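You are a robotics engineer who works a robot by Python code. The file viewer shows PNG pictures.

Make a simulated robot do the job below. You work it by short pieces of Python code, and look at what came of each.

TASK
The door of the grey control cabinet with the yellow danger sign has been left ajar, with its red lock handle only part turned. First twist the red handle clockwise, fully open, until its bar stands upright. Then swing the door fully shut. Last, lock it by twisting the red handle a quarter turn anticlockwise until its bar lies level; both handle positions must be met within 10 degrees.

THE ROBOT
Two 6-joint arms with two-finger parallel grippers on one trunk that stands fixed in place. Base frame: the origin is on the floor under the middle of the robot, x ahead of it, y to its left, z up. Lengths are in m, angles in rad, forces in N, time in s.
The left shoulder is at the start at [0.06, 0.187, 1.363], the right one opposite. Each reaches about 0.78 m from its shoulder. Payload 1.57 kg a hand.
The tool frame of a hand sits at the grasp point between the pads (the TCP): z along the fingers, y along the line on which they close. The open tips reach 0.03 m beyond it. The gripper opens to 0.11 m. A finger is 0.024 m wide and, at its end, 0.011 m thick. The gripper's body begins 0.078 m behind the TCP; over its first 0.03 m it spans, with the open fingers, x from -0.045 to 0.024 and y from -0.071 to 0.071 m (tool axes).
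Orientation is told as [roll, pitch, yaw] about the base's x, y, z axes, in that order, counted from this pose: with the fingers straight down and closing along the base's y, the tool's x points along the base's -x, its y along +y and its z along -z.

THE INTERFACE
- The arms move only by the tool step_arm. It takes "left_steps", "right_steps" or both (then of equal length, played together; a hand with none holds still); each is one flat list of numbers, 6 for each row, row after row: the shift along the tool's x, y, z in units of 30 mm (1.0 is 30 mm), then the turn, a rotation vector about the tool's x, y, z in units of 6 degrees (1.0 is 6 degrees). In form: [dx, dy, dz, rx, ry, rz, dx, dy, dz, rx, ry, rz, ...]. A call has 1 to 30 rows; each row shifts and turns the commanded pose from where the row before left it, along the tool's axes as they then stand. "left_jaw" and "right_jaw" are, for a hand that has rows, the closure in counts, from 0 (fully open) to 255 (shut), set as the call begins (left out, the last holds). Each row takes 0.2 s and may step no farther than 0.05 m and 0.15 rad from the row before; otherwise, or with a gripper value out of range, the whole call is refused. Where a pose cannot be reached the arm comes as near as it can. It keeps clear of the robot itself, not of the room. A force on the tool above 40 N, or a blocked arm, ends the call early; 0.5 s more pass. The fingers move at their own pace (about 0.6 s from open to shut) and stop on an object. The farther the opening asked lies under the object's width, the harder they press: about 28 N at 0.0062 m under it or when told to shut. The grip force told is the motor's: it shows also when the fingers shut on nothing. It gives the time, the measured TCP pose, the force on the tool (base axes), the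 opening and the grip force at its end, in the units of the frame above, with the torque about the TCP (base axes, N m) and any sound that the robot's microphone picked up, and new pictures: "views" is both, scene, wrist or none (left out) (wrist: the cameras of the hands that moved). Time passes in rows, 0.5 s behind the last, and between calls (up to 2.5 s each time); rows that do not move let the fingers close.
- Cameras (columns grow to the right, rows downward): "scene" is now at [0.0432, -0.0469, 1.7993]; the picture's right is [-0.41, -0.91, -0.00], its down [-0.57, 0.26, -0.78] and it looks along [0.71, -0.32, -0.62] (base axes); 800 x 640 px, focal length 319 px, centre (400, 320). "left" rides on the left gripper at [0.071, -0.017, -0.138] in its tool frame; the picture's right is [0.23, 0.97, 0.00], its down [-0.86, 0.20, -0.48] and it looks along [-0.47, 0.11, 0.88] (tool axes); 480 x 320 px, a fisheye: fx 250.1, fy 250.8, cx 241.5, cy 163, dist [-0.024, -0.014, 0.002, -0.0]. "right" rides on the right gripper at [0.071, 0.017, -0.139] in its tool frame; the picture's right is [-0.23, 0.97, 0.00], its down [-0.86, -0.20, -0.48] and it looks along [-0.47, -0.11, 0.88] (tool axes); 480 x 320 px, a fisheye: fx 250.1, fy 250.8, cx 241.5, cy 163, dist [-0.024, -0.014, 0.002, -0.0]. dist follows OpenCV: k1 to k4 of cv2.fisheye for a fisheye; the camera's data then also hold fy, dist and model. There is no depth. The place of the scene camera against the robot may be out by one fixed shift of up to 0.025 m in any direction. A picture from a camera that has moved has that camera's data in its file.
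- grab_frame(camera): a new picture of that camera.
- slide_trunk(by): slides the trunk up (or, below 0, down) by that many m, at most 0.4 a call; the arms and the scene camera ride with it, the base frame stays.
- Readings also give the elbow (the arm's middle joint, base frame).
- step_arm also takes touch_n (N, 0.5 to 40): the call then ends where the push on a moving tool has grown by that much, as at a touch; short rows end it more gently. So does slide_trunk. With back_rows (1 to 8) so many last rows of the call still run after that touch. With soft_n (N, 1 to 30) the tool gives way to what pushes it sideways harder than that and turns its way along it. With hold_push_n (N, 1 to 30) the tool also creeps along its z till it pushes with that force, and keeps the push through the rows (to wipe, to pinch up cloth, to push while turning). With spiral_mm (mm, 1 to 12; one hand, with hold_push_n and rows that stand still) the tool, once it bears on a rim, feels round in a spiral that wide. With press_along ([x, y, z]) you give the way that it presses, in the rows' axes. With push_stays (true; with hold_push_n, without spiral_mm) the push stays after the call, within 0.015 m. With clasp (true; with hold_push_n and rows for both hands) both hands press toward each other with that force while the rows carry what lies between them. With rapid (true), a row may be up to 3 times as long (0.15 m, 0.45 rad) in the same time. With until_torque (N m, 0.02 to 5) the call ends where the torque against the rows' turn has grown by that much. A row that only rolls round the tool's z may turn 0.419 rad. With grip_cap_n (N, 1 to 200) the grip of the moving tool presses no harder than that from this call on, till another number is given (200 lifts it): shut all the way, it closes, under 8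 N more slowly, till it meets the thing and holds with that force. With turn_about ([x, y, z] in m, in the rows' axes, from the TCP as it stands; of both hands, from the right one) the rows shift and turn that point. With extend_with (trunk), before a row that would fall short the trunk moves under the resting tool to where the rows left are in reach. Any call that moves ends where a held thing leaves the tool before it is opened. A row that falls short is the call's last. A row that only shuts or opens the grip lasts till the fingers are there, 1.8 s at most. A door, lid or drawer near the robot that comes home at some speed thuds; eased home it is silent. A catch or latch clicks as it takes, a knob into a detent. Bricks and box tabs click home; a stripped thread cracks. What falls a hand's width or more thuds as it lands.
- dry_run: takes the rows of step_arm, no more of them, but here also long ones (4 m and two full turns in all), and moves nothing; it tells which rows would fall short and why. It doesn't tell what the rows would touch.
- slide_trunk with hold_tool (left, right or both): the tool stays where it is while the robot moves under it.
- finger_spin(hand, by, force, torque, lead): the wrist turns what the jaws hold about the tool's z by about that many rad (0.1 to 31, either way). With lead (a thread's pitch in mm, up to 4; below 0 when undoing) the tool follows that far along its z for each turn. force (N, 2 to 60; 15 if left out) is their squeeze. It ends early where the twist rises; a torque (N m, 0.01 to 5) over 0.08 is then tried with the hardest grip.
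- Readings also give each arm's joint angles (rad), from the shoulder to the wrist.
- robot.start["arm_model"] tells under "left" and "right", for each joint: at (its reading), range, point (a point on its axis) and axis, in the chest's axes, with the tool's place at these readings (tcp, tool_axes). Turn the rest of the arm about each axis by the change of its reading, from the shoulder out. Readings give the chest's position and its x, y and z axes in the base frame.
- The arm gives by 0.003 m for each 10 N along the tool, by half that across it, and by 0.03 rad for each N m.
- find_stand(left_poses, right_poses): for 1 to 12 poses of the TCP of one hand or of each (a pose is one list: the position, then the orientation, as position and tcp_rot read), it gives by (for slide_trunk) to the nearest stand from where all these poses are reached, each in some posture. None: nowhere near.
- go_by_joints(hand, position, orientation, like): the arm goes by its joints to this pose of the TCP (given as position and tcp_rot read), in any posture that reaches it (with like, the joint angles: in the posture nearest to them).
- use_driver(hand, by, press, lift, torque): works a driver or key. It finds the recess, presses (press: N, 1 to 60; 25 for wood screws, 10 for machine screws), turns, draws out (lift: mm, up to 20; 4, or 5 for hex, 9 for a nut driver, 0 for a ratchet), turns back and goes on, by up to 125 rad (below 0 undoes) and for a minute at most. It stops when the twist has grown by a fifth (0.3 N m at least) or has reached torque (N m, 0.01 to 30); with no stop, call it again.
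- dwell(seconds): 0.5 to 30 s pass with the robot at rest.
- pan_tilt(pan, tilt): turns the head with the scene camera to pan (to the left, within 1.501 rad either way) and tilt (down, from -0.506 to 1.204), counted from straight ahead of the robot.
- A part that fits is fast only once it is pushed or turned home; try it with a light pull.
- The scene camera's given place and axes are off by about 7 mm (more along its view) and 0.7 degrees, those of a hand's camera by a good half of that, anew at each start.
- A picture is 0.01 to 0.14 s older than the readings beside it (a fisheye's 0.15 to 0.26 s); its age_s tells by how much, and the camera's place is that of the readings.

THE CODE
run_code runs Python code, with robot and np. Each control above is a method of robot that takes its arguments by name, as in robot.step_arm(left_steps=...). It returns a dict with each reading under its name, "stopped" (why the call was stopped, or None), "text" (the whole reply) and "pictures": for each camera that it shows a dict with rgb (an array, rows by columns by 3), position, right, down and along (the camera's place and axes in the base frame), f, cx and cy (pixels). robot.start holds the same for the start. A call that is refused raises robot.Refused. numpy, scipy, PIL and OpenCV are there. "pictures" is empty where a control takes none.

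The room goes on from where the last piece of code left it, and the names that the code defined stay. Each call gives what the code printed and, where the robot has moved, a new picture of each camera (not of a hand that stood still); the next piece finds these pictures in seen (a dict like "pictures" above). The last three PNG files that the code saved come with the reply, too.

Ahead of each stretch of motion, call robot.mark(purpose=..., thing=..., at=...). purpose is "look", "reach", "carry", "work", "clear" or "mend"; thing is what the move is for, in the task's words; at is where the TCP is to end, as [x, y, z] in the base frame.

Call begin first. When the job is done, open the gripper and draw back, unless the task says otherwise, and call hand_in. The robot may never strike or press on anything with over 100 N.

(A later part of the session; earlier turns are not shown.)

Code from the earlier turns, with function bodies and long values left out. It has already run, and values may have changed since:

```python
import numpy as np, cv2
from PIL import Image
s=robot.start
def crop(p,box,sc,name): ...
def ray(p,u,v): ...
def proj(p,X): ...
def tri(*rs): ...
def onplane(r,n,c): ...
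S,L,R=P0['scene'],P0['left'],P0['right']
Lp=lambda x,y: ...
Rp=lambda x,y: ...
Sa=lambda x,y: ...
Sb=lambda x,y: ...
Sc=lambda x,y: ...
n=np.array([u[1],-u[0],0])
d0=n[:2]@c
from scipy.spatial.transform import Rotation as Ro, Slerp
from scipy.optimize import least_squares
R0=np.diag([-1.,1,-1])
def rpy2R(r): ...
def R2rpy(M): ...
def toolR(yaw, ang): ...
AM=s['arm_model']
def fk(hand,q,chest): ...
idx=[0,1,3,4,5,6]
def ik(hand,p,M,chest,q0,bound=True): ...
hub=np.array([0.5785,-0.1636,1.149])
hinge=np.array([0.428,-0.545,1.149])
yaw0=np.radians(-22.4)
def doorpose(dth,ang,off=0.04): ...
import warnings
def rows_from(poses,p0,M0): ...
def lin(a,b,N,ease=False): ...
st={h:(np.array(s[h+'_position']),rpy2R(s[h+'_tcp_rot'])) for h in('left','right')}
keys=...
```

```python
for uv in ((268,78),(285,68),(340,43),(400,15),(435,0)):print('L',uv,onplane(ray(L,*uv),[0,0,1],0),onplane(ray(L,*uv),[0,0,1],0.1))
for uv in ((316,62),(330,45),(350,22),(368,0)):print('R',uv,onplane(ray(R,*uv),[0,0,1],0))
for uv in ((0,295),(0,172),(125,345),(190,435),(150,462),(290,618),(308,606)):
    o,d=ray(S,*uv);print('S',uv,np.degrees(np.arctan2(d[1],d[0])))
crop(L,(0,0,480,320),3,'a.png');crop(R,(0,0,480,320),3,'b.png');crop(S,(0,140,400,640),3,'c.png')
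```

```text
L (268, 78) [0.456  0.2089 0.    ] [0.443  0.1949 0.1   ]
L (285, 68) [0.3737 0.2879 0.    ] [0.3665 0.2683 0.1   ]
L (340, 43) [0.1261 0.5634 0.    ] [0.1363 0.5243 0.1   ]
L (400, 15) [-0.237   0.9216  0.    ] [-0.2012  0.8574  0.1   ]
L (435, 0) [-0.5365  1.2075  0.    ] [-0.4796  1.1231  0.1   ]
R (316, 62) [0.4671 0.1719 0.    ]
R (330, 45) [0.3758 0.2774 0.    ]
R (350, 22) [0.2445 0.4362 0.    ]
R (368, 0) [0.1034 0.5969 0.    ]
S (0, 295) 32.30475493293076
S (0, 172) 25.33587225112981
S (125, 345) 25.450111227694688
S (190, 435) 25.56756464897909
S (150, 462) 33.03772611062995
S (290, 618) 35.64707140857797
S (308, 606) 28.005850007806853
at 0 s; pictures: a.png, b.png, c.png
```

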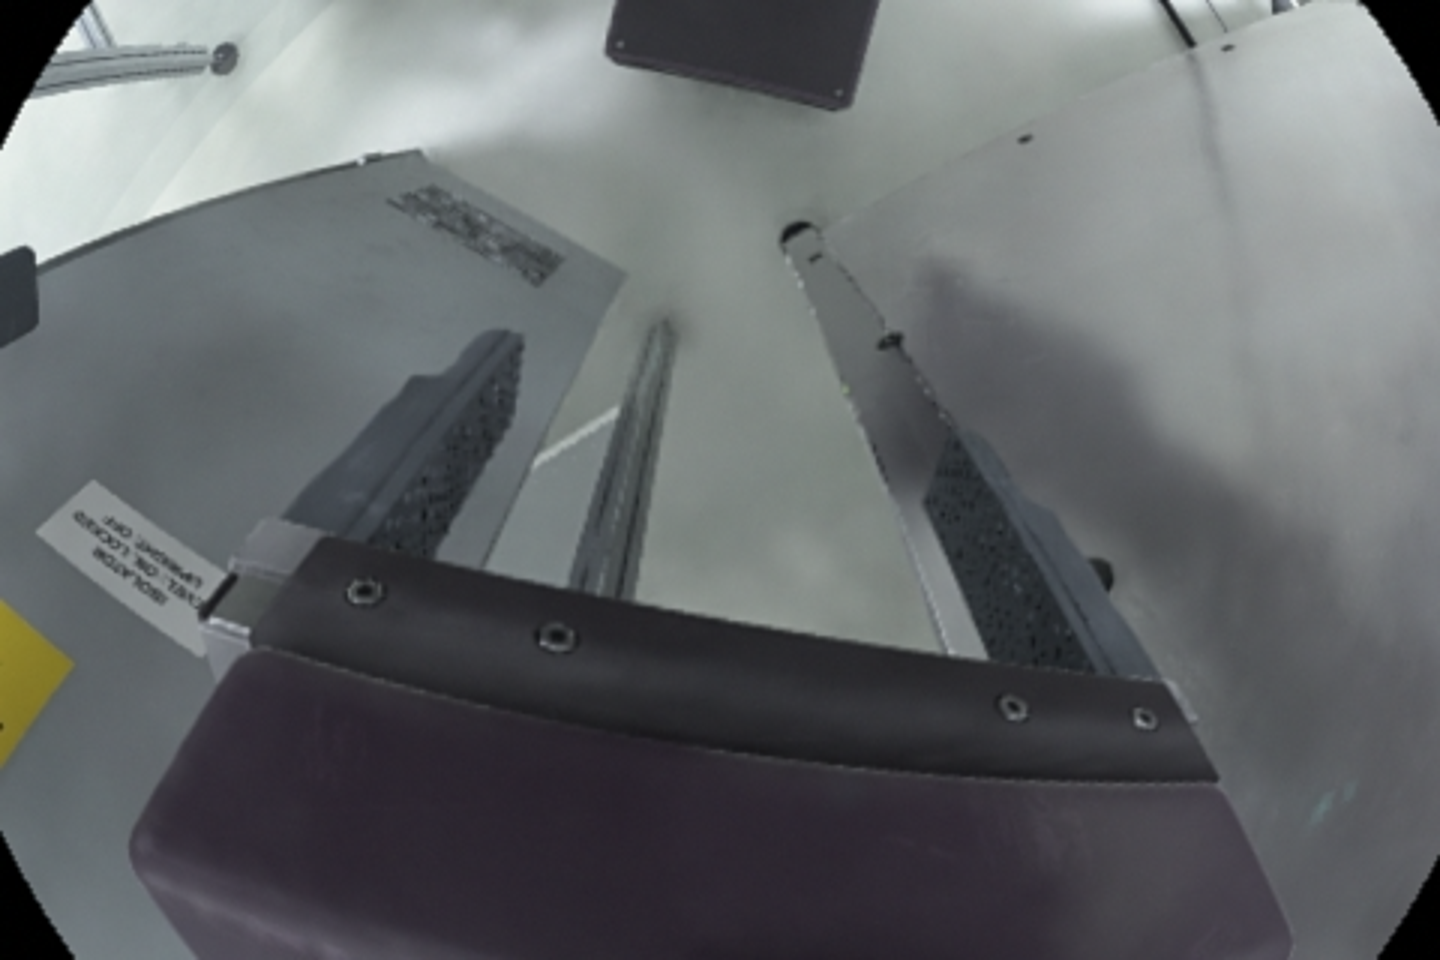

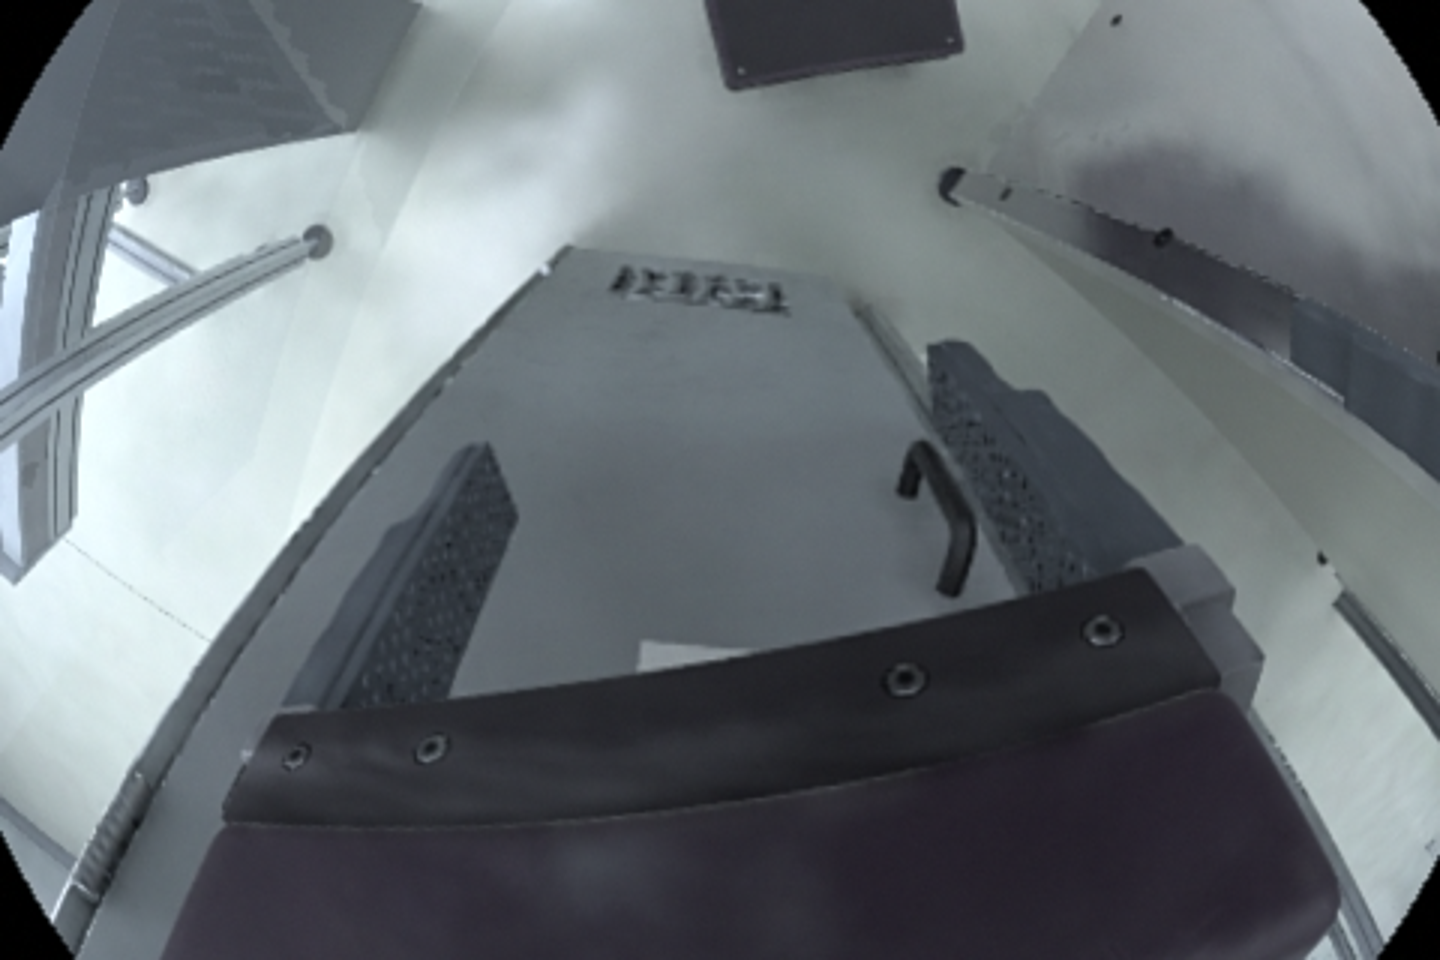

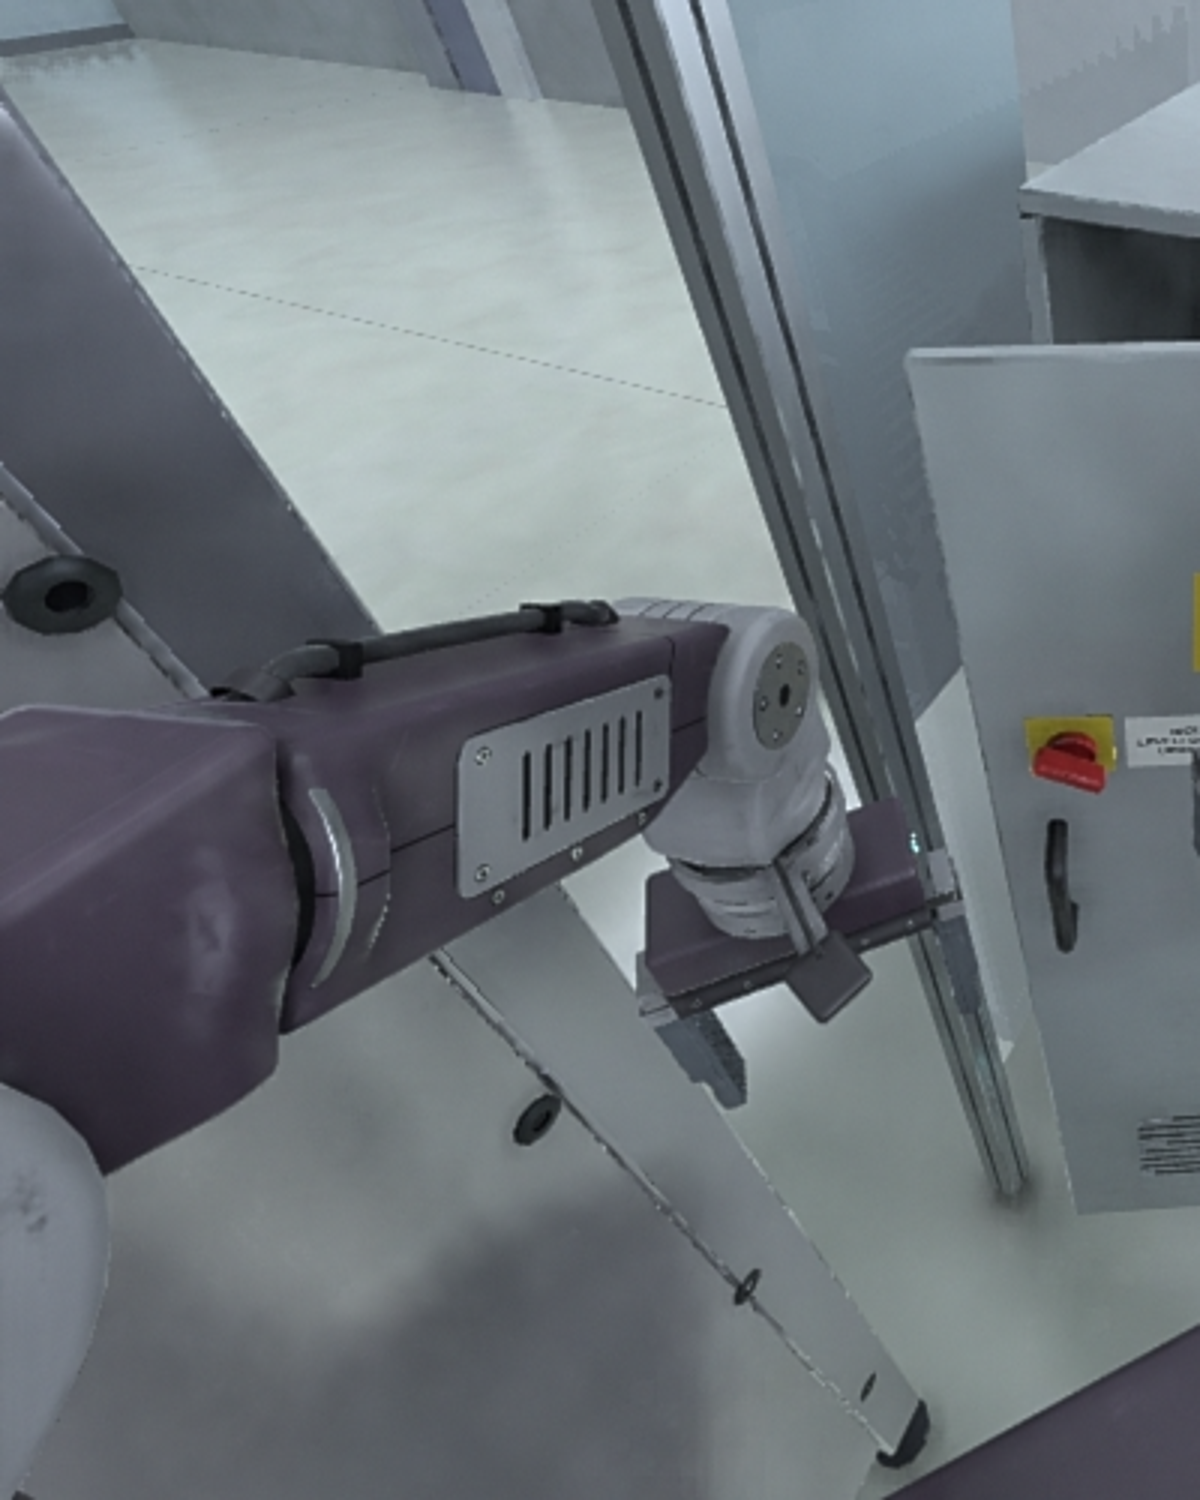

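```python
def az(r):return np.arctan2(r[1][1],r[1][0])
def tri2(*rs):
    A=np.zeros((2,2));b=np.zeros(2)
    for o,d in rs:
        d=d[:2]/np.linalg.norm(d[:2]);M=np.eye(2)-np.outer(d,d);A+=M;b+=M@o[:2]
    return np.linalg.solve(A,b)
L3=lambda x,y:ray(L,x/3-.5,y/3-.5);R3=lambda x,y:ray(R,x/3-.5,y/3-.5);S3=lambda x,y:ray(S,x/3-.5,140+y/3-.5)
print('post az S',np.degrees([az(S3(590,0)),az(S3(715,0)),az(S3(790,590)),az(S3(960,1100))]),'L',np.degrees([az(L3(570,585)),az(L3(637,595))]),'R',np.degrees(az(R3(920,365))))
print('post left edge',tri2(S3(590,0),L3(637,595),R3(920,365)))
print('wall edge',tri2(S3(0,90),L3(945,650),R3(1345,410)), 'panel edge',tri2(S3(0,470),L3(950,420),R3(1300,300)))
dzT=-0.27;ch=np.array([0,0,1.3627+dzT])
keys=[doorpose(0,np.radians(25),0.12),doorpose(0,np.radians(25)),doorpose(0,np.radians(95)),doorpose(np.radians(24.5),np.pi/2),doorpose(np.radians(24.5),0),doorpose(np.radians(24.5),0,0.16)]
q=[0,1,0,1.5,-2.3,1,2];Q=[]
for p,M in keys:
    q,e=ik('right',p,M,ch,q);Q.append(q);print(q.round(2),round(e,4),fk('right',q,ch)[2][[3,5]].round(3).tolist())
q0=np.array(s['right_joint angles'])
for t in np.linspace(0,1,11):
    p,M,PP=fk('right',q0+(Q[0]-q0)*t,ch);print(round(t,1),p,round(d0-n@p,3),PP[5])
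for tg in ([0.25,0.17,1.279],[0.25,0.17,1.33],[0.26,0.16,1.30]):
    q,e=ik('left',np.array(tg),rpy2R([0,0,0.5]),np.array([0,0,1.3627]),s['left_joint angles']);print(q.round(2),e,fk('left',q,np.array([0,0,1.3627]))[2][3])
```

```text
post az S [ 5.2259 -0.0281  5.6468  6.9209] L [-6.6068  1.8891] R 26.317814478394965
post left edge [0.7596 0.0226]
wall edge [0.479  0.1627] panel edge [0.4348 0.205 ]
[-0.72  0.26  0.    2.43 -1.99  1.38  1.6 ] 0.0 [[0.138, -0.117, 1.361], [0.243, -0.025, 1.149]]
[-0.47  0.36  0.    2.25 -2.21  1.23  1.59] 0.0 [[0.177, -0.127, 1.348], [0.317, -0.056, 1.149]]
[-0.47  0.36  0.    2.25 -2.21  1.23  2.81] 0.0 [[0.177, -0.126, 1.348], [0.317, -0.056, 1.149]]
[-0.28  0.94  0.    1.11 -1.8   1.15  2.1 ] 0.0 [[0.3, -0.119, 1.235], [0.53, -0.054, 1.149]]
[-0.28  0.94  0.    1.11 -1.8   1.15  0.53] 0.0 [[0.3, -0.119, 1.235], [0.53, -0.054, 1.149]]
[-0.52  0.78  0.    1.43 -1.71  1.38  0.65] 0.0 [[0.255, -0.075, 1.272], [0.448, 0.034, 1.149]]
0.0 [ 0.3254 -0.2412  1.0419] 0.204 [ 0.3251 -0.241   1.2849]
0.1 [ 0.3055 -0.2567  1.0313] 0.217 [ 0.3299 -0.2164  1.2697]
0.2 [ 0.2957 -0.2757  1.0297] 0.219 [ 0.3316 -0.1913  1.2547]
0.3 [ 0.2976 -0.2941  1.036 ] 0.21 [ 0.33   -0.1663  1.24  ]
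0.4 [ 0.3113 -0.3074  1.0485] 0.192 [ 0.3254 -0.1417  1.2257]
0.5 [ 0.3351 -0.3114  1.0656] 0.168 [ 0.3178 -0.118   1.2117]
0.6 [ 0.3661 -0.3025  1.0851] 0.143 [ 0.3073 -0.0956  1.1981]
0.7 [ 0.3999 -0.2785  1.1049] 0.121 [ 0.2943 -0.0748  1.185 ]
0.8 [ 0.4315 -0.2387  1.1232] 0.107 [ 0.279  -0.056   1.1724]
0.9 [ 0.4557 -0.1842  1.1383] 0.106 [ 0.2617 -0.0395  1.1604]
1.0 [ 0.4676 -0.1179  1.149 ] 0.12 [ 0.2428 -0.0254  1.1489]
[-0.1  -0.21  0.    2.44 -0.    0.91  0.6 ] 5.125641898232548e-07 [0.0318 0.191  1.6492]
[-0.1  -0.29  0.    2.29 -0.    1.15  0.6 ] 7.109431338657656e-08 [0.0083 0.1932 1.646 ]
[-0.14 -0.21  0.    2.35 -0.    1.01  0.64] 2.390573329568211e-08 [0.0321 0.1921 1.6493]
at 0 s; pictures: none, as the robot has not moved
```

```python
def jpath(hand,qa,qb,ch,N,start=None):
    o=[];pa=fk(hand,qa,ch)[0]
    for i in range(1,N+1):
        t=i/N;t=0.6*t+0.4*t*t*(3-2*t)
        p,M,_=fk(hand,qa+(qb-qa)*t,ch)
        if start is not None:p=p+(start-pa)*(1-t)
        o.append((p,Ro.from_matrix(M).as_matrix()))
    return o
up=np.array([0,0,-dzT])
pa=jpath('right',q0,Q[0],ch,20)
rr=np.array(rows_from([(p+up,M) for p,M in pa],*st['right'])).reshape(-1,6)
print(np.linalg.norm(rr[:,:3],axis=1).max()*.03,np.linalg.norm(rr[:,3:],axis=1).max()*np.radians(6))
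full=pa+keys[1:3]+[doorpose(np.radians(12),np.pi/2)]+keys[3:5]+[doorpose(np.radians(24.5),0,0.13)]
full=[(p+up,M) for p,M in full]
print(robot.dry_run(right_steps=rows_from(full,*st['right']))['text'])
for tg,yw in (([0.26,0.16,1.30],0.5),([0.28,0.14,1.28],0.4),([0.30,0.11,1.28],0.)):
    lp=lin(st['left'],(np.array(tg),rpy2R([0,0,yw])),12,True);lp+= [lp[-1]]*(len(full)-12)
    print(tg,robot.dry_run(right_steps=rows_from(full,*st['right']),left_steps=rows_from(lp,*st['left']))['text'])
```

```text
0.030000113397515543 0.13832642323550914
right hand would fall short: row 17, 18, 19, 20, 21, 22, 23, 24, 25, 26 (row 17: the arm would meet the other arm; short by 0.019 m and 0.087 rad; the last pose is in reach with the trunk moved by -0.1 m; with extend_with the robot looks for a place from which the rows are in reach)
[0.26, 0.16, 1.3] every row is in reach
[0.28, 0.14, 1.28] every row is in reach
[0.3, 0.11, 1.28] every row is in reach
at 0 s; pictures: scene
```

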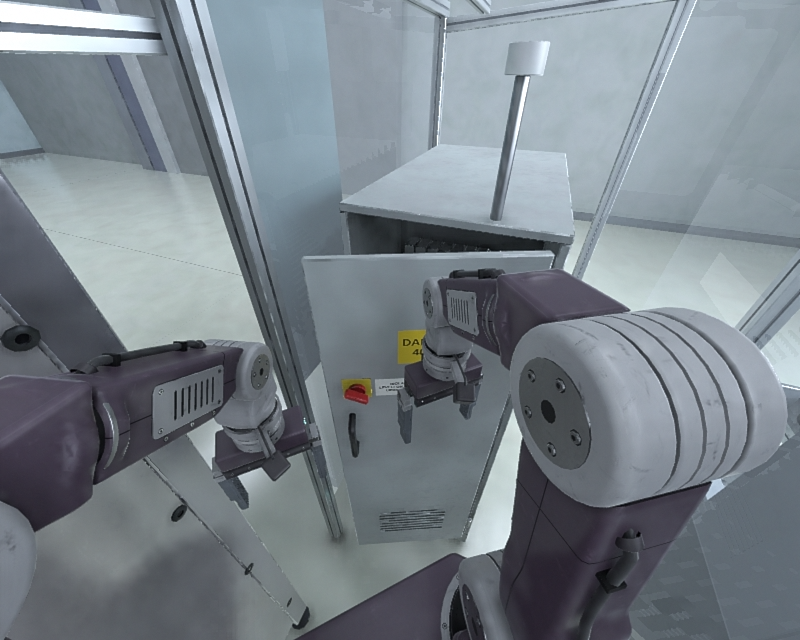

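```python
def show(r,h='right'):
    print(r['text'])
robot.mark(purpose='reach',thing='red lock handle',at=[float(x) for x in st['right'][0]+[0,0,dzT]])
r=robot.slide_trunk(by=dzT);show(r)
S1=robot.grab_frame(camera='scene')['pictures']['scene']
uv=proj(S1,hub);print(uv,S1['position'])
bx=(int(uv[0])-40,int(uv[1])-40,int(uv[0])+60,int(uv[1])+40);print(bx)
crop(S1,bx,10,'a.png')
```

```text
clock: 3.8
left_position: [0.3433, 0.0262, 1.0098]
left_tcp_rot: [0.002, 0.0, 0.001]
left_force: [-0.2, 0.7, -0.5]
left_moment: [0.01, -0.01, 0.04]
left_finger_gap: 0.1098
left_grip_force: 0.1
left_joint angles: [-0.518, 0.227, 0.0, 1.923, 0.0, 0.991, 0.518]
left_elbow: [0.142, 0.1394, 1.3626]
right_position: [0.3265, -0.2414, 1.0413]
right_tcp_rot: [0.001, 0.0, 0.001]
right_force: [0.0, -0.2, 0.2]
right_moment: [0.0, 0.03, 0.0]
right_finger_gap: 0.1099
right_grip_force: 0.0
right_joint angles: [0.201, 0.009, 0.0, 2.072, 0.0, 1.061, -0.201]
right_elbow: [0.0924, -0.1951, 1.378]
trunk travel left (down, up): [-0.621, 0.369]
chest position: [0.0008, 0.0, 1.0919]
chest axes: [[1.0, 0.0, -0.0005], [0.0, 1.0, 0.0005], [0.0005, -0.0005, 1.0]]
head pan, tilt: [-0.422, 0.67]
[345.4536 302.6136] [ 0.043  -0.0466  1.5295]
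(305, 262, 405, 342)
at 4 s; pictures: scene, right, left, a.png
```

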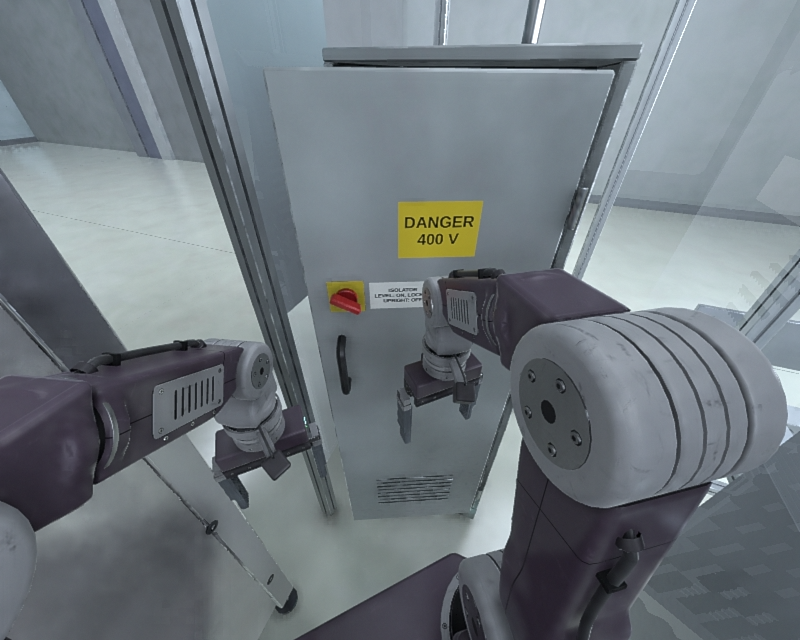

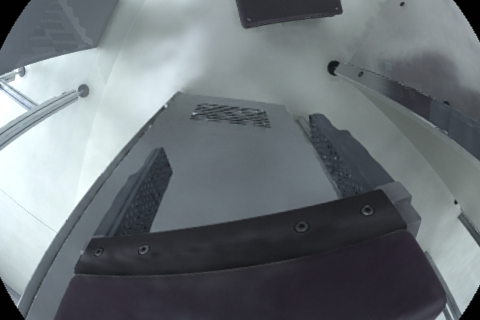

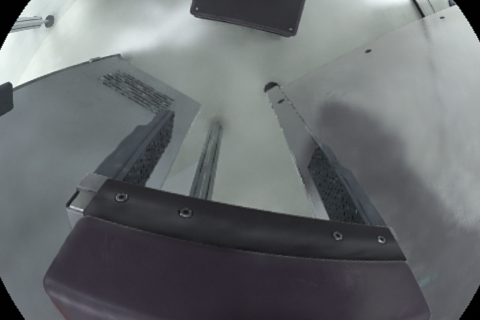

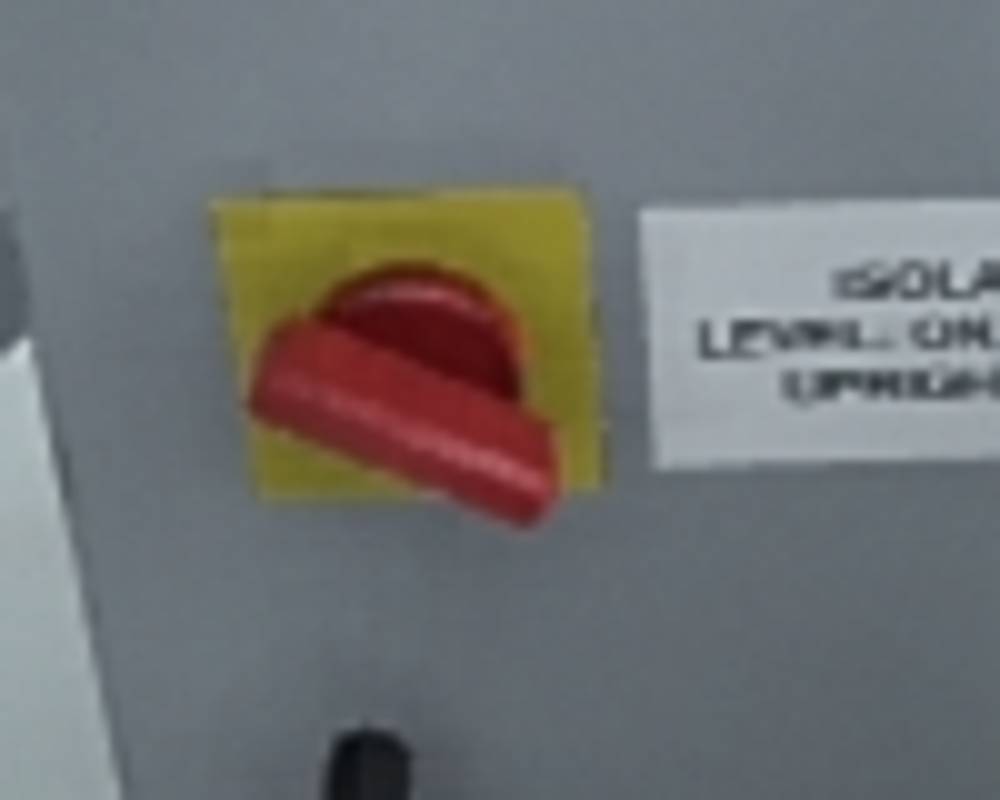

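```python
P1=dict(seen)
T=lambda x,y:ray(S1,305+x/10-.5,262+y/10-.5)
for nm,(a,b) in dict(yTL=(Sa(170,155),T(212,203)),yTR=(Sa(406,148),T(585,193)),yBR=(Sa(418,295),T(607,490)),yBL=(Sa(188,302),T(257,503)),lTL=(Sa(440,153),T(640,208)),lBL=(Sa(449,287),T(657,470)),dBL=(Sa(625,30),ray(S1,398,258))).items():print(nm,tri(a,b))
crop(S1,(250,30,450,130),6,'a.png');crop(S1,(520,30,660,280),5,'b.png');crop(S1,(380,185,500,275),8,'c.png')
```

```text
yTL (array([ 0.5646, -0.1273,  1.2158]), [0.0015, 0.0015])
yTR (array([ 0.5368, -0.1916,  1.2175]), [0.001, 0.001])
yBR (array([ 0.5365, -0.191 ,  1.1489]), [0.0008, 0.0008])
yBL (array([ 0.5669, -0.1259,  1.1446]), [0.0021, 0.0021])
lTL (array([ 0.5345, -0.2013,  1.2131]), [0.001, 0.001])
lBL (array([ 0.5306, -0.1997,  1.1552]), [0.001, 0.001])
dBL (array([ 0.5157, -0.2538,  1.2613]), [0.0009, 0.0009])
at 4 s; pictures: a.png, b.png, c.png
```

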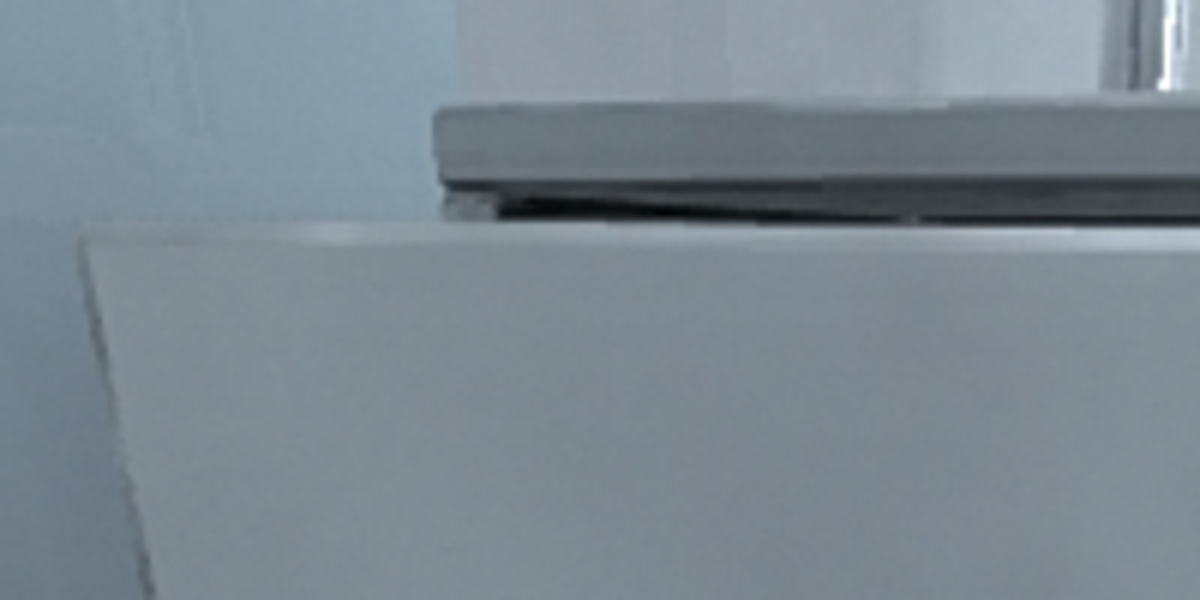

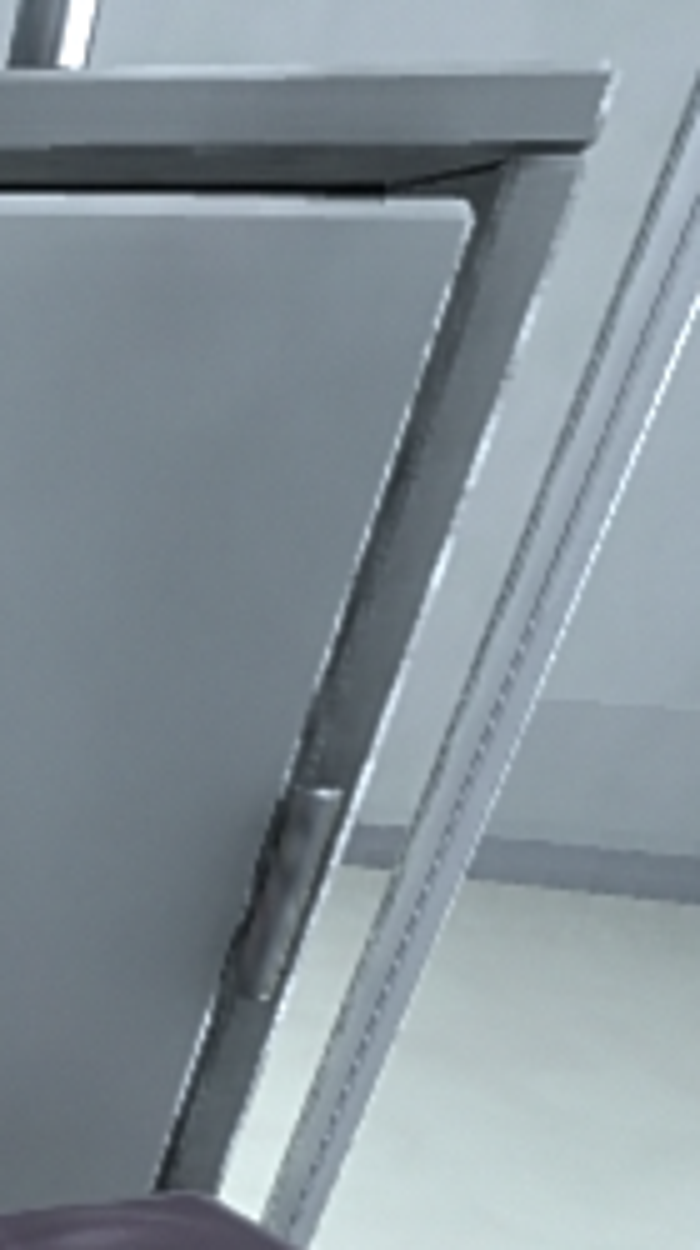

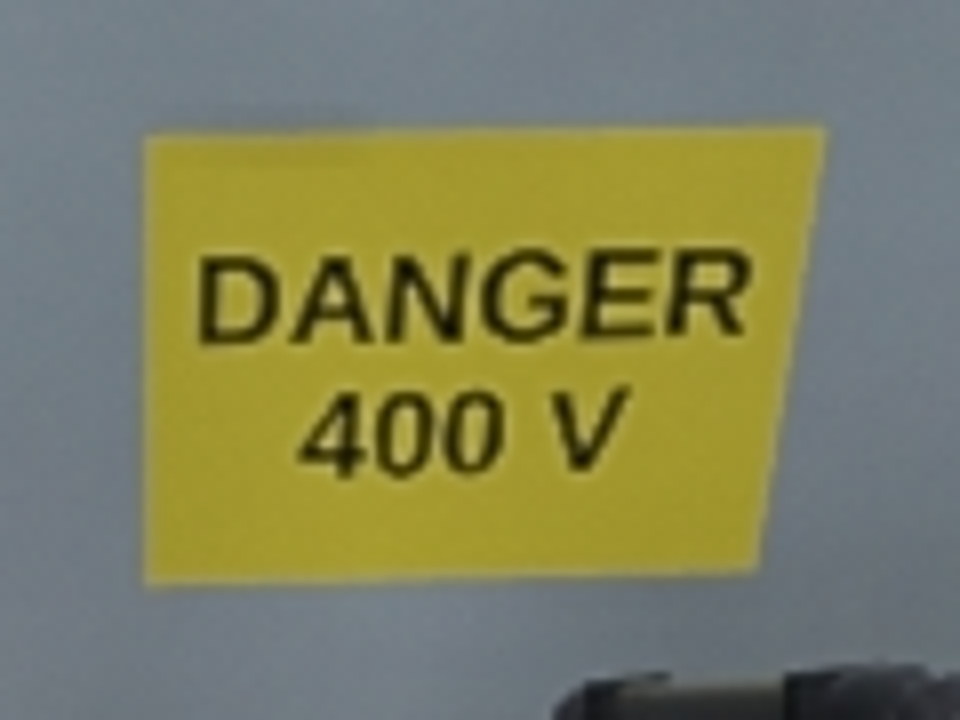

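```python
from PIL import ImageDraw
cur={h:(np.array(r[h+'_position']),rpy2R(r[h+'_tcp_rot'])) for h in('left','right')}
def overlay(p,box,sc,pts,name):
    im=Image.fromarray(p['rgb']).crop(box); im=im.resize((im.width*sc,im.height*sc),Image.BICUBIC);d=ImageDraw.Draw(im)
    for X in pts:
        u=(proj(p,X)+.5-np.array(box[:2]))*sc;d.ellipse([u[0]-3,u[1]-3,u[0]+3,u[1]+3],fill=(0,255,0))
    im.save(name)
tips=lambda h:[cur[h][0]+cur[h][1]@np.array([x,sg*y,0.03]) for x in(-.012,.012) for y in (.055,.066) for sg in(-1,1)]
overlay(S1,(385,380,495,455),10,tips('right'),'a.png');overlay(S1,(210,430,340,520),9,tips('left'),'b.png');overlay(P1['right'],(60,40,380,220),4,tips('right'),'c.png')
```

```text
at 4 s; pictures: a.png, b.png, c.png
```

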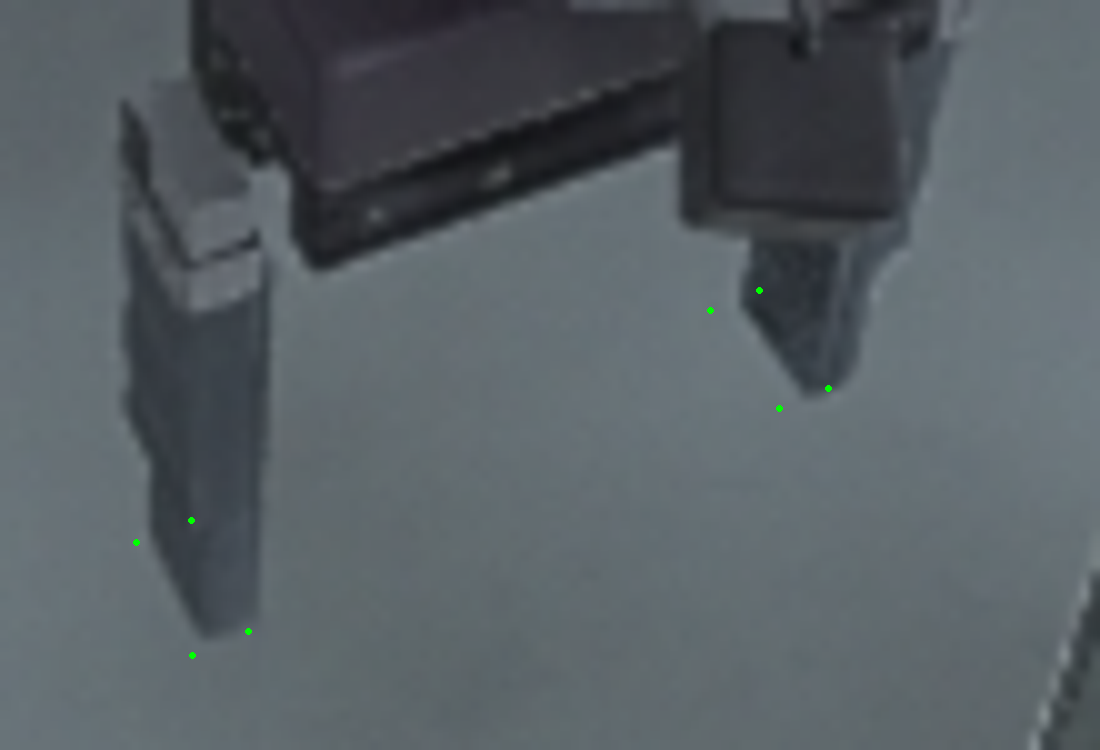

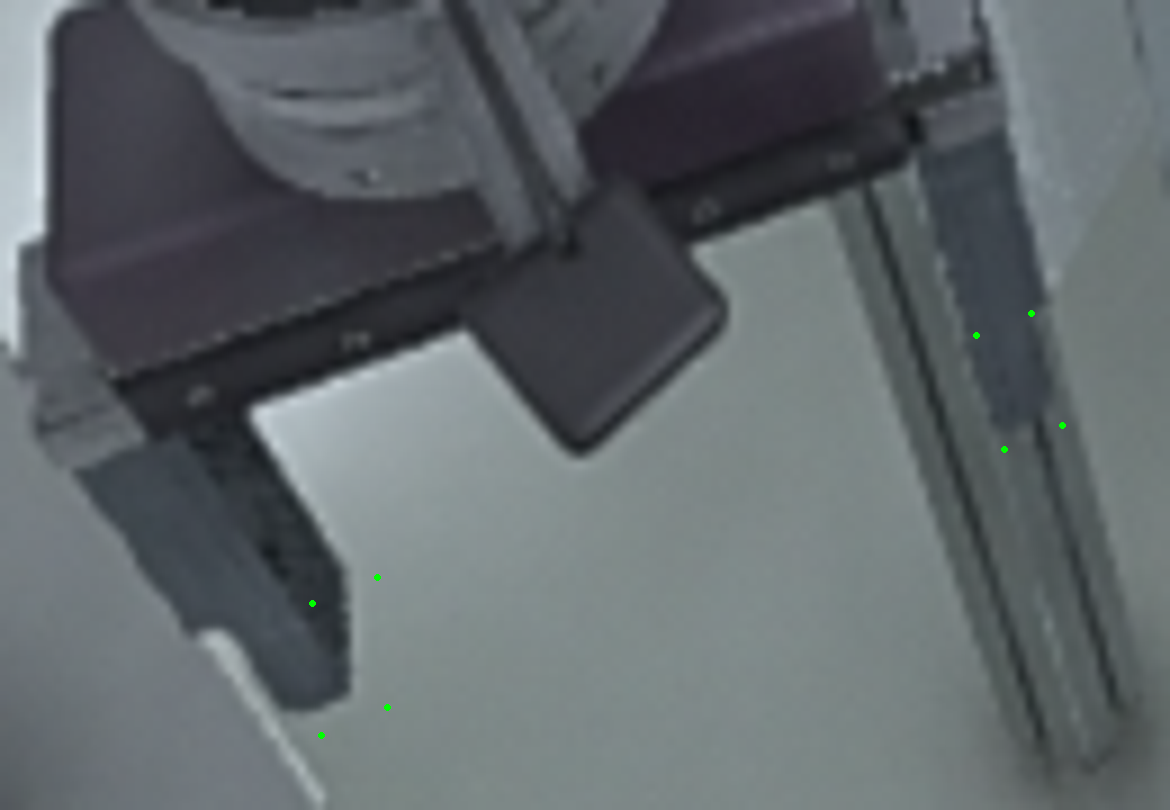

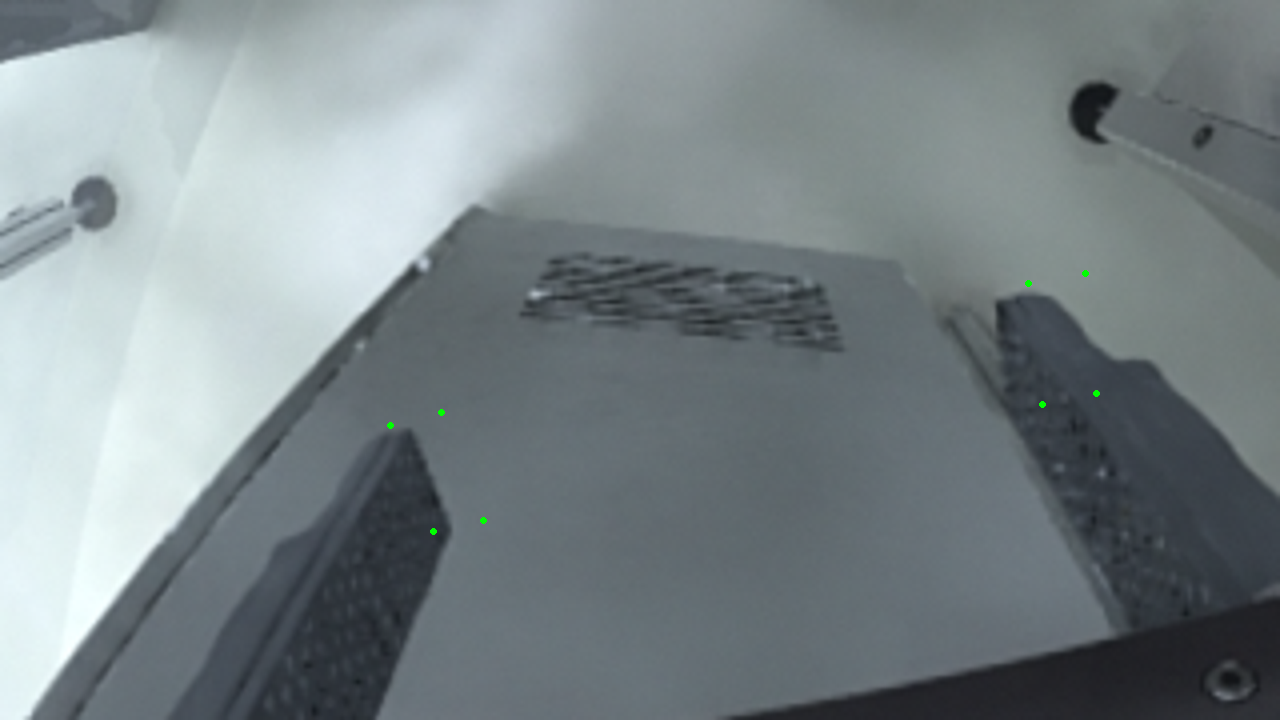

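```python
def px(box,sc,x,y):return np.array([box[0]+x/sc-.5,box[1]+y/sc-.5])
def corr(p,e):
    M=np.c_[p['right'],p['down'],p['along']];M2=M@Ro.from_rotvec(e[3:]).as_matrix()
    q=dict(p);q.update(position=np.array(p['position'])+M@e[:3],right=M2[:,0],down=M2[:,1],along=M2[:,2]);return q
R1,L1=P1['right'],P1['left']
oSa=lambda x,y:(0,S,px((320,360),8,x,y));oSb=lambda x,y:(0,S,px((280,180),3,x,y));oSc=lambda x,y:(0,S,px((330,480),7,x,y))
oT=lambda x,y:(0,S1,px((305,262),10,x,y));oL=lambda x,y:(2,L,px((0,30),5,x,y));oR=lambda x,y:(1,R,px((150,60),5,x,y));oR1=lambda x,y:(1,R1,px((60,40),4,x,y))
oD=lambda x,y:(0,S1,px((380,185),8,x,y))
obs=dict(yTL=[oSa(170,155),oT(212,203)],yTR=[oSa(406,148),oT(585,193)],yBR=[oSa(418,295),oT(607,490)],yBL=[oSa(188,302),oT(257,503)],
 lTL=[oSa(440,153),oT(640,208),oL(335,945)],lBL=[oSa(449,287),oT(657,470)],lBR=[oL(157,648),oR(318,767)],
 dBL=[oSa(625,30),oD(145,585),oL(123,958)],dTL=[oSb(354,452),oD(146,135)],
 TL=[(0,S,px((290,190),10,118,695)),(0,S1,px((250,30),6,80,228))],TR=[(0,S,px((510,210),10,446,462)),(0,S1,px((520,30),5,474,203))],
 BL=[oSc(205,453),oL(1045,306),oR1(898,262),(0,S1,np.array([353.5,519.]))],
 pT=[oR(830,685),oSa(260,438),oT(368,750)],
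 cTL=[(0,S,px((290,190),10,496,130)),(0,S1,px((250,30),6,433,106))],cTR=[(0,S,px((510,210),10,644,265)),(0,S1,px((520,30),5,614,65))])
ond=['lTL','lBL','lBR','dBL','dTL','TL','TR','BL','pT'];ony=['yTL','yTR','yBR','yBL']
tp=lambda h,x,y:cur[h][0]+cur[h][1]@np.array([x,y,0.03])
known=[(tp('right',.012,-.055),(0,S1,px((385,380),10,805,398))),(tp('right',-.012,-.055),(0,S1,px((385,380),10,740,300))),(tp('right',.012,.055),(0,S1,px((385,380),10,260,622))),
 (tp('left',.012,.055),(0,S1,px((210,430),9,352,695))),(tp('left',-.012,.055),(0,S1,px((210,430),9,345,568))),(tp('left',.012,-.055),(0,S1,px((210,430),9,1000,436))),
 (tp('right',.012,-.055),oR1(409,426)),(tp('right',-.012,-.055),oR1(452,532)),(tp('right',.012,.055),oR1(995,299))]
def BA():
    names=list(obs)
    X0=np.array([tri(*[ray(p,*uv) for _,p,uv in obs[k]])[0] for k in names])
    def f(x):
        E=x[:18].reshape(3,6);yw,dd=x[18:20];X=dict(zip(names,x[20:].reshape(-1,3)));nn=np.array([np.cos(yw),np.sin(yw),0]);o=[]
        for k in names:
            for c,p,uv in obs[k]:o+=list((proj(corr(p,E[c]),X[k])-uv)/0.6)
            if k in ond:o.append((nn@X[k]-dd)/0.001)
            if k in ony:o.append((nn@X[k]-dd+0.003)/0.0015)
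        for Y,(c,p,uv) in known:o+=list((proj(corr(p,E[c]),Y)-uv)/1.0)
        o+=list(E[0]/np.array([.015]*3+[.01]*3))+list(E[1]/np.array([.004]*3+[.006]*3))+list(E[2]/np.array([.004]*3+[.006]*3))
        return np.array(o)
    z=least_squares(f,np.r_[np.zeros(18),yaw0,d0,X0.ravel()],loss='soft_l1',x_scale=0.01)
    print('rms',np.sqrt(np.mean(z.fun**2)),np.abs(z.fun).max());x=z.x
    return x[:18].reshape(3,6),x[18],x[19],dict(zip(names,x[20:].reshape(-1,3)))
E,yw,dd,X=BA();print(E,np.degrees(yw),dd)
for k in X:print(k,X[k])
print('hub',np.mean([X[k] for k in ony],0));v=X['cTL']-X['cTR'];print('shut yaw',np.degrees(np.arctan2(-v[0],v[1])))
```

```text
rms 0.4735621641100195 1.590756192216574
[[-0.003   0.0163  0.0115  0.0148 -0.0017 -0.0091]
 [ 0.0046 -0.0037 -0.0005 -0.0077  0.0095  0.003 ]
 [-0.0006  0.0001 -0.0022 -0.0074  0.0009  0.0032]] -21.3339484387924 0.5830069821359593
yTL [ 0.5737 -0.1261  1.1999]
yTR [ 0.548  -0.1914  1.2006]
yBR [ 0.5481 -0.1915  1.1316]
yBL [ 0.5742 -0.1252  1.1302]
lTL [ 0.547  -0.2019  1.1948]
lBL [ 0.547  -0.2018  1.1336]
lBR [ 0.5    -0.3226  1.1348]
dBL [ 0.527  -0.2534  1.2462]
dTL [ 0.5268 -0.2535  1.3461]
TL [ 0.5899 -0.0924  1.5156]
TR [ 0.4218 -0.5226  1.5157]
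BL [ 0.5897 -0.0928  0.1067]
pT [ 0.5708 -0.1399  1.0596]
cTL [ 0.7762 -0.2152  1.5469]
cTR [ 0.4267 -0.5645  1.545 ]
hub [ 0.561  -0.1586  1.1656]
shut yaw -45.02121341114631
at 4 s; pictures: none, as the robot has not moved
```

```python
yaw0=yw;n=np.array([np.cos(yw),np.sin(yw),0]);d0=dd
hub=np.mean([X[k] for k in ony],0)+0.003*n;hinge=np.array([0.418,-0.532,hub[2]])
pre=doorpose(0,np.radians(25),0.105)
ch=np.array(r['chest position']);qa=np.array(r['right_joint angles'])
qb,e=ik('right',*pre,ch,Q[0]);print(qb,e)
pa=jpath('right',qa,qb,ch,20,cur['right'][0]);pa[-1]=pre
print('tip clearance',[round(d0-n@(p+0.03*M[:,2]),3) for p,M in pa])
lp=lin(cur['left'],(np.array([0.28,0.13,cur['left'][0][2]]),rpy2R([0,0,0.3])),12,True);lp+=[lp[-1]]*8
kw=dict(right_steps=rows_from(pa,*cur['right']),left_steps=rows_from(lp,*cur['left']))
t=robot.dry_run(**kw)['text'];print(t)
if t.startswith('every'):
    robot.mark(purpose='reach',thing='red lock handle',at=[float(x) for x in pre[0]])
    r=robot.step_arm(right_jaw=130,**kw);show(r);cmd=pre
```

```text
[-0.7067  0.1774  0.      2.4487 -2.0066  1.3351  1.5441] 3.9205967323096037e-13
tip clearance [np.float64(0.196), np.float64(0.201), np.float64(0.204), np.float64(0.205), np.float64(0.203), np.float64(0.197), np.float64(0.188), np.float64(0.175), np.float64(0.16), np.float64(0.142), np.float64(0.124), np.float64(0.107), np.float64(0.091), np.float64(0.078), np.float64(0.069), np.float64(0.063), np.float64(0.062), np.float64(0.064), np.float64(0.069), np.float64(0.075)]
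every row is in reach
clock: 8.3
left_position: [0.2795, 0.1309, 1.0096]
left_tcp_rot: [-0.002, 0.001, 0.296]
left_force: [0.3, -0.3, 0.8]
left_moment: [-0.03, -0.04, 0.03]
left_finger_gap: 0.1098
left_grip_force: 0.2
left_joint angles: [-0.253, -0.089, 0.0, 2.321, 0.002, 0.908, 0.548]
left_elbow: [0.0678, 0.1824, 1.3806]
right_position: [0.466, -0.1198, 1.1651]
right_tcp_rot: [-1.57, -0.438, 1.198]
right_force: [0.0, 0.4, 0.2]
right_moment: [-0.01, 0.02, 0.02]
right_finger_gap: 0.0537
right_grip_force: 0.0
right_joint angles: [-0.716, 0.176, 0.0, 2.445, -1.997, 1.337, 1.539]
right_elbow: [0.1237, -0.1309, 1.3665]
left joints allow a turn about the tool's z of: [3.491, -2.443]
right joints allow a turn about the tool's z of: [1.396, -4.538]
trunk travel left (down, up): [-0.621, 0.369]
chest position: [0.001, 0.0004, 1.0921]
chest axes: [[1.0, 0.0, -0.0004], [0.0, 1.0, -0.0003], [0.0004, 0.0003, 1.0]]
head pan, tilt: [-0.422, 0.67]
at 8 s; pictures: scene, right, left
```

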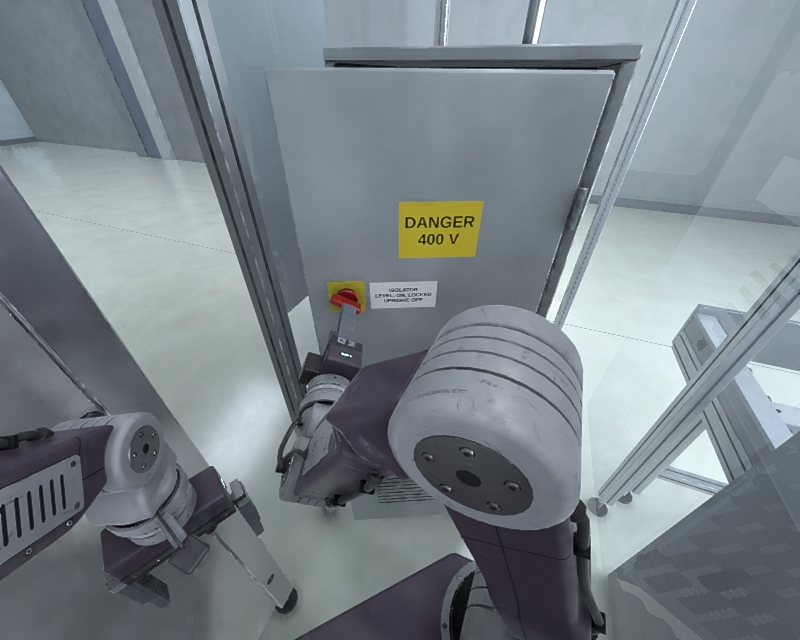

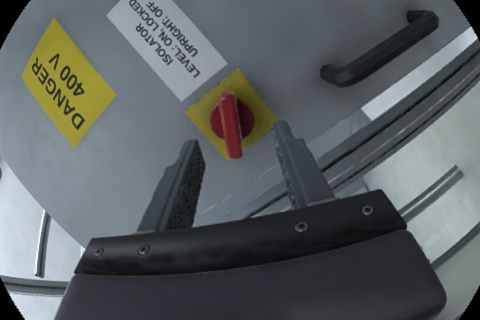

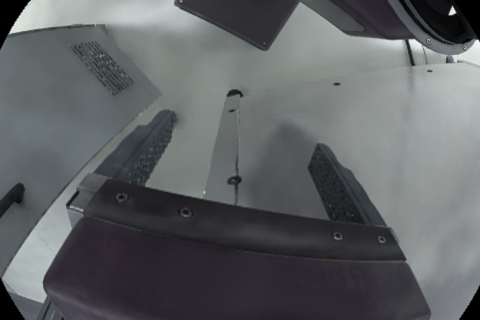

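```python
P2=dict(seen);R2=P2['right'];S2=P2['scene'];r2=r
overlay(corr(R2,E[1]),(170,55,300,175),9,[X[k] for k in X],'a.png')
overlay(corr(R2,E[1]),(10,0,190,160),6,[X[k] for k in X],'b.png')
overlay(corr(S2,E[0]),(315,270,445,350),9,[X[k] for k in X],'c.png')
```

```text
at 8 s; pictures: a.png, b.png, c.png
```

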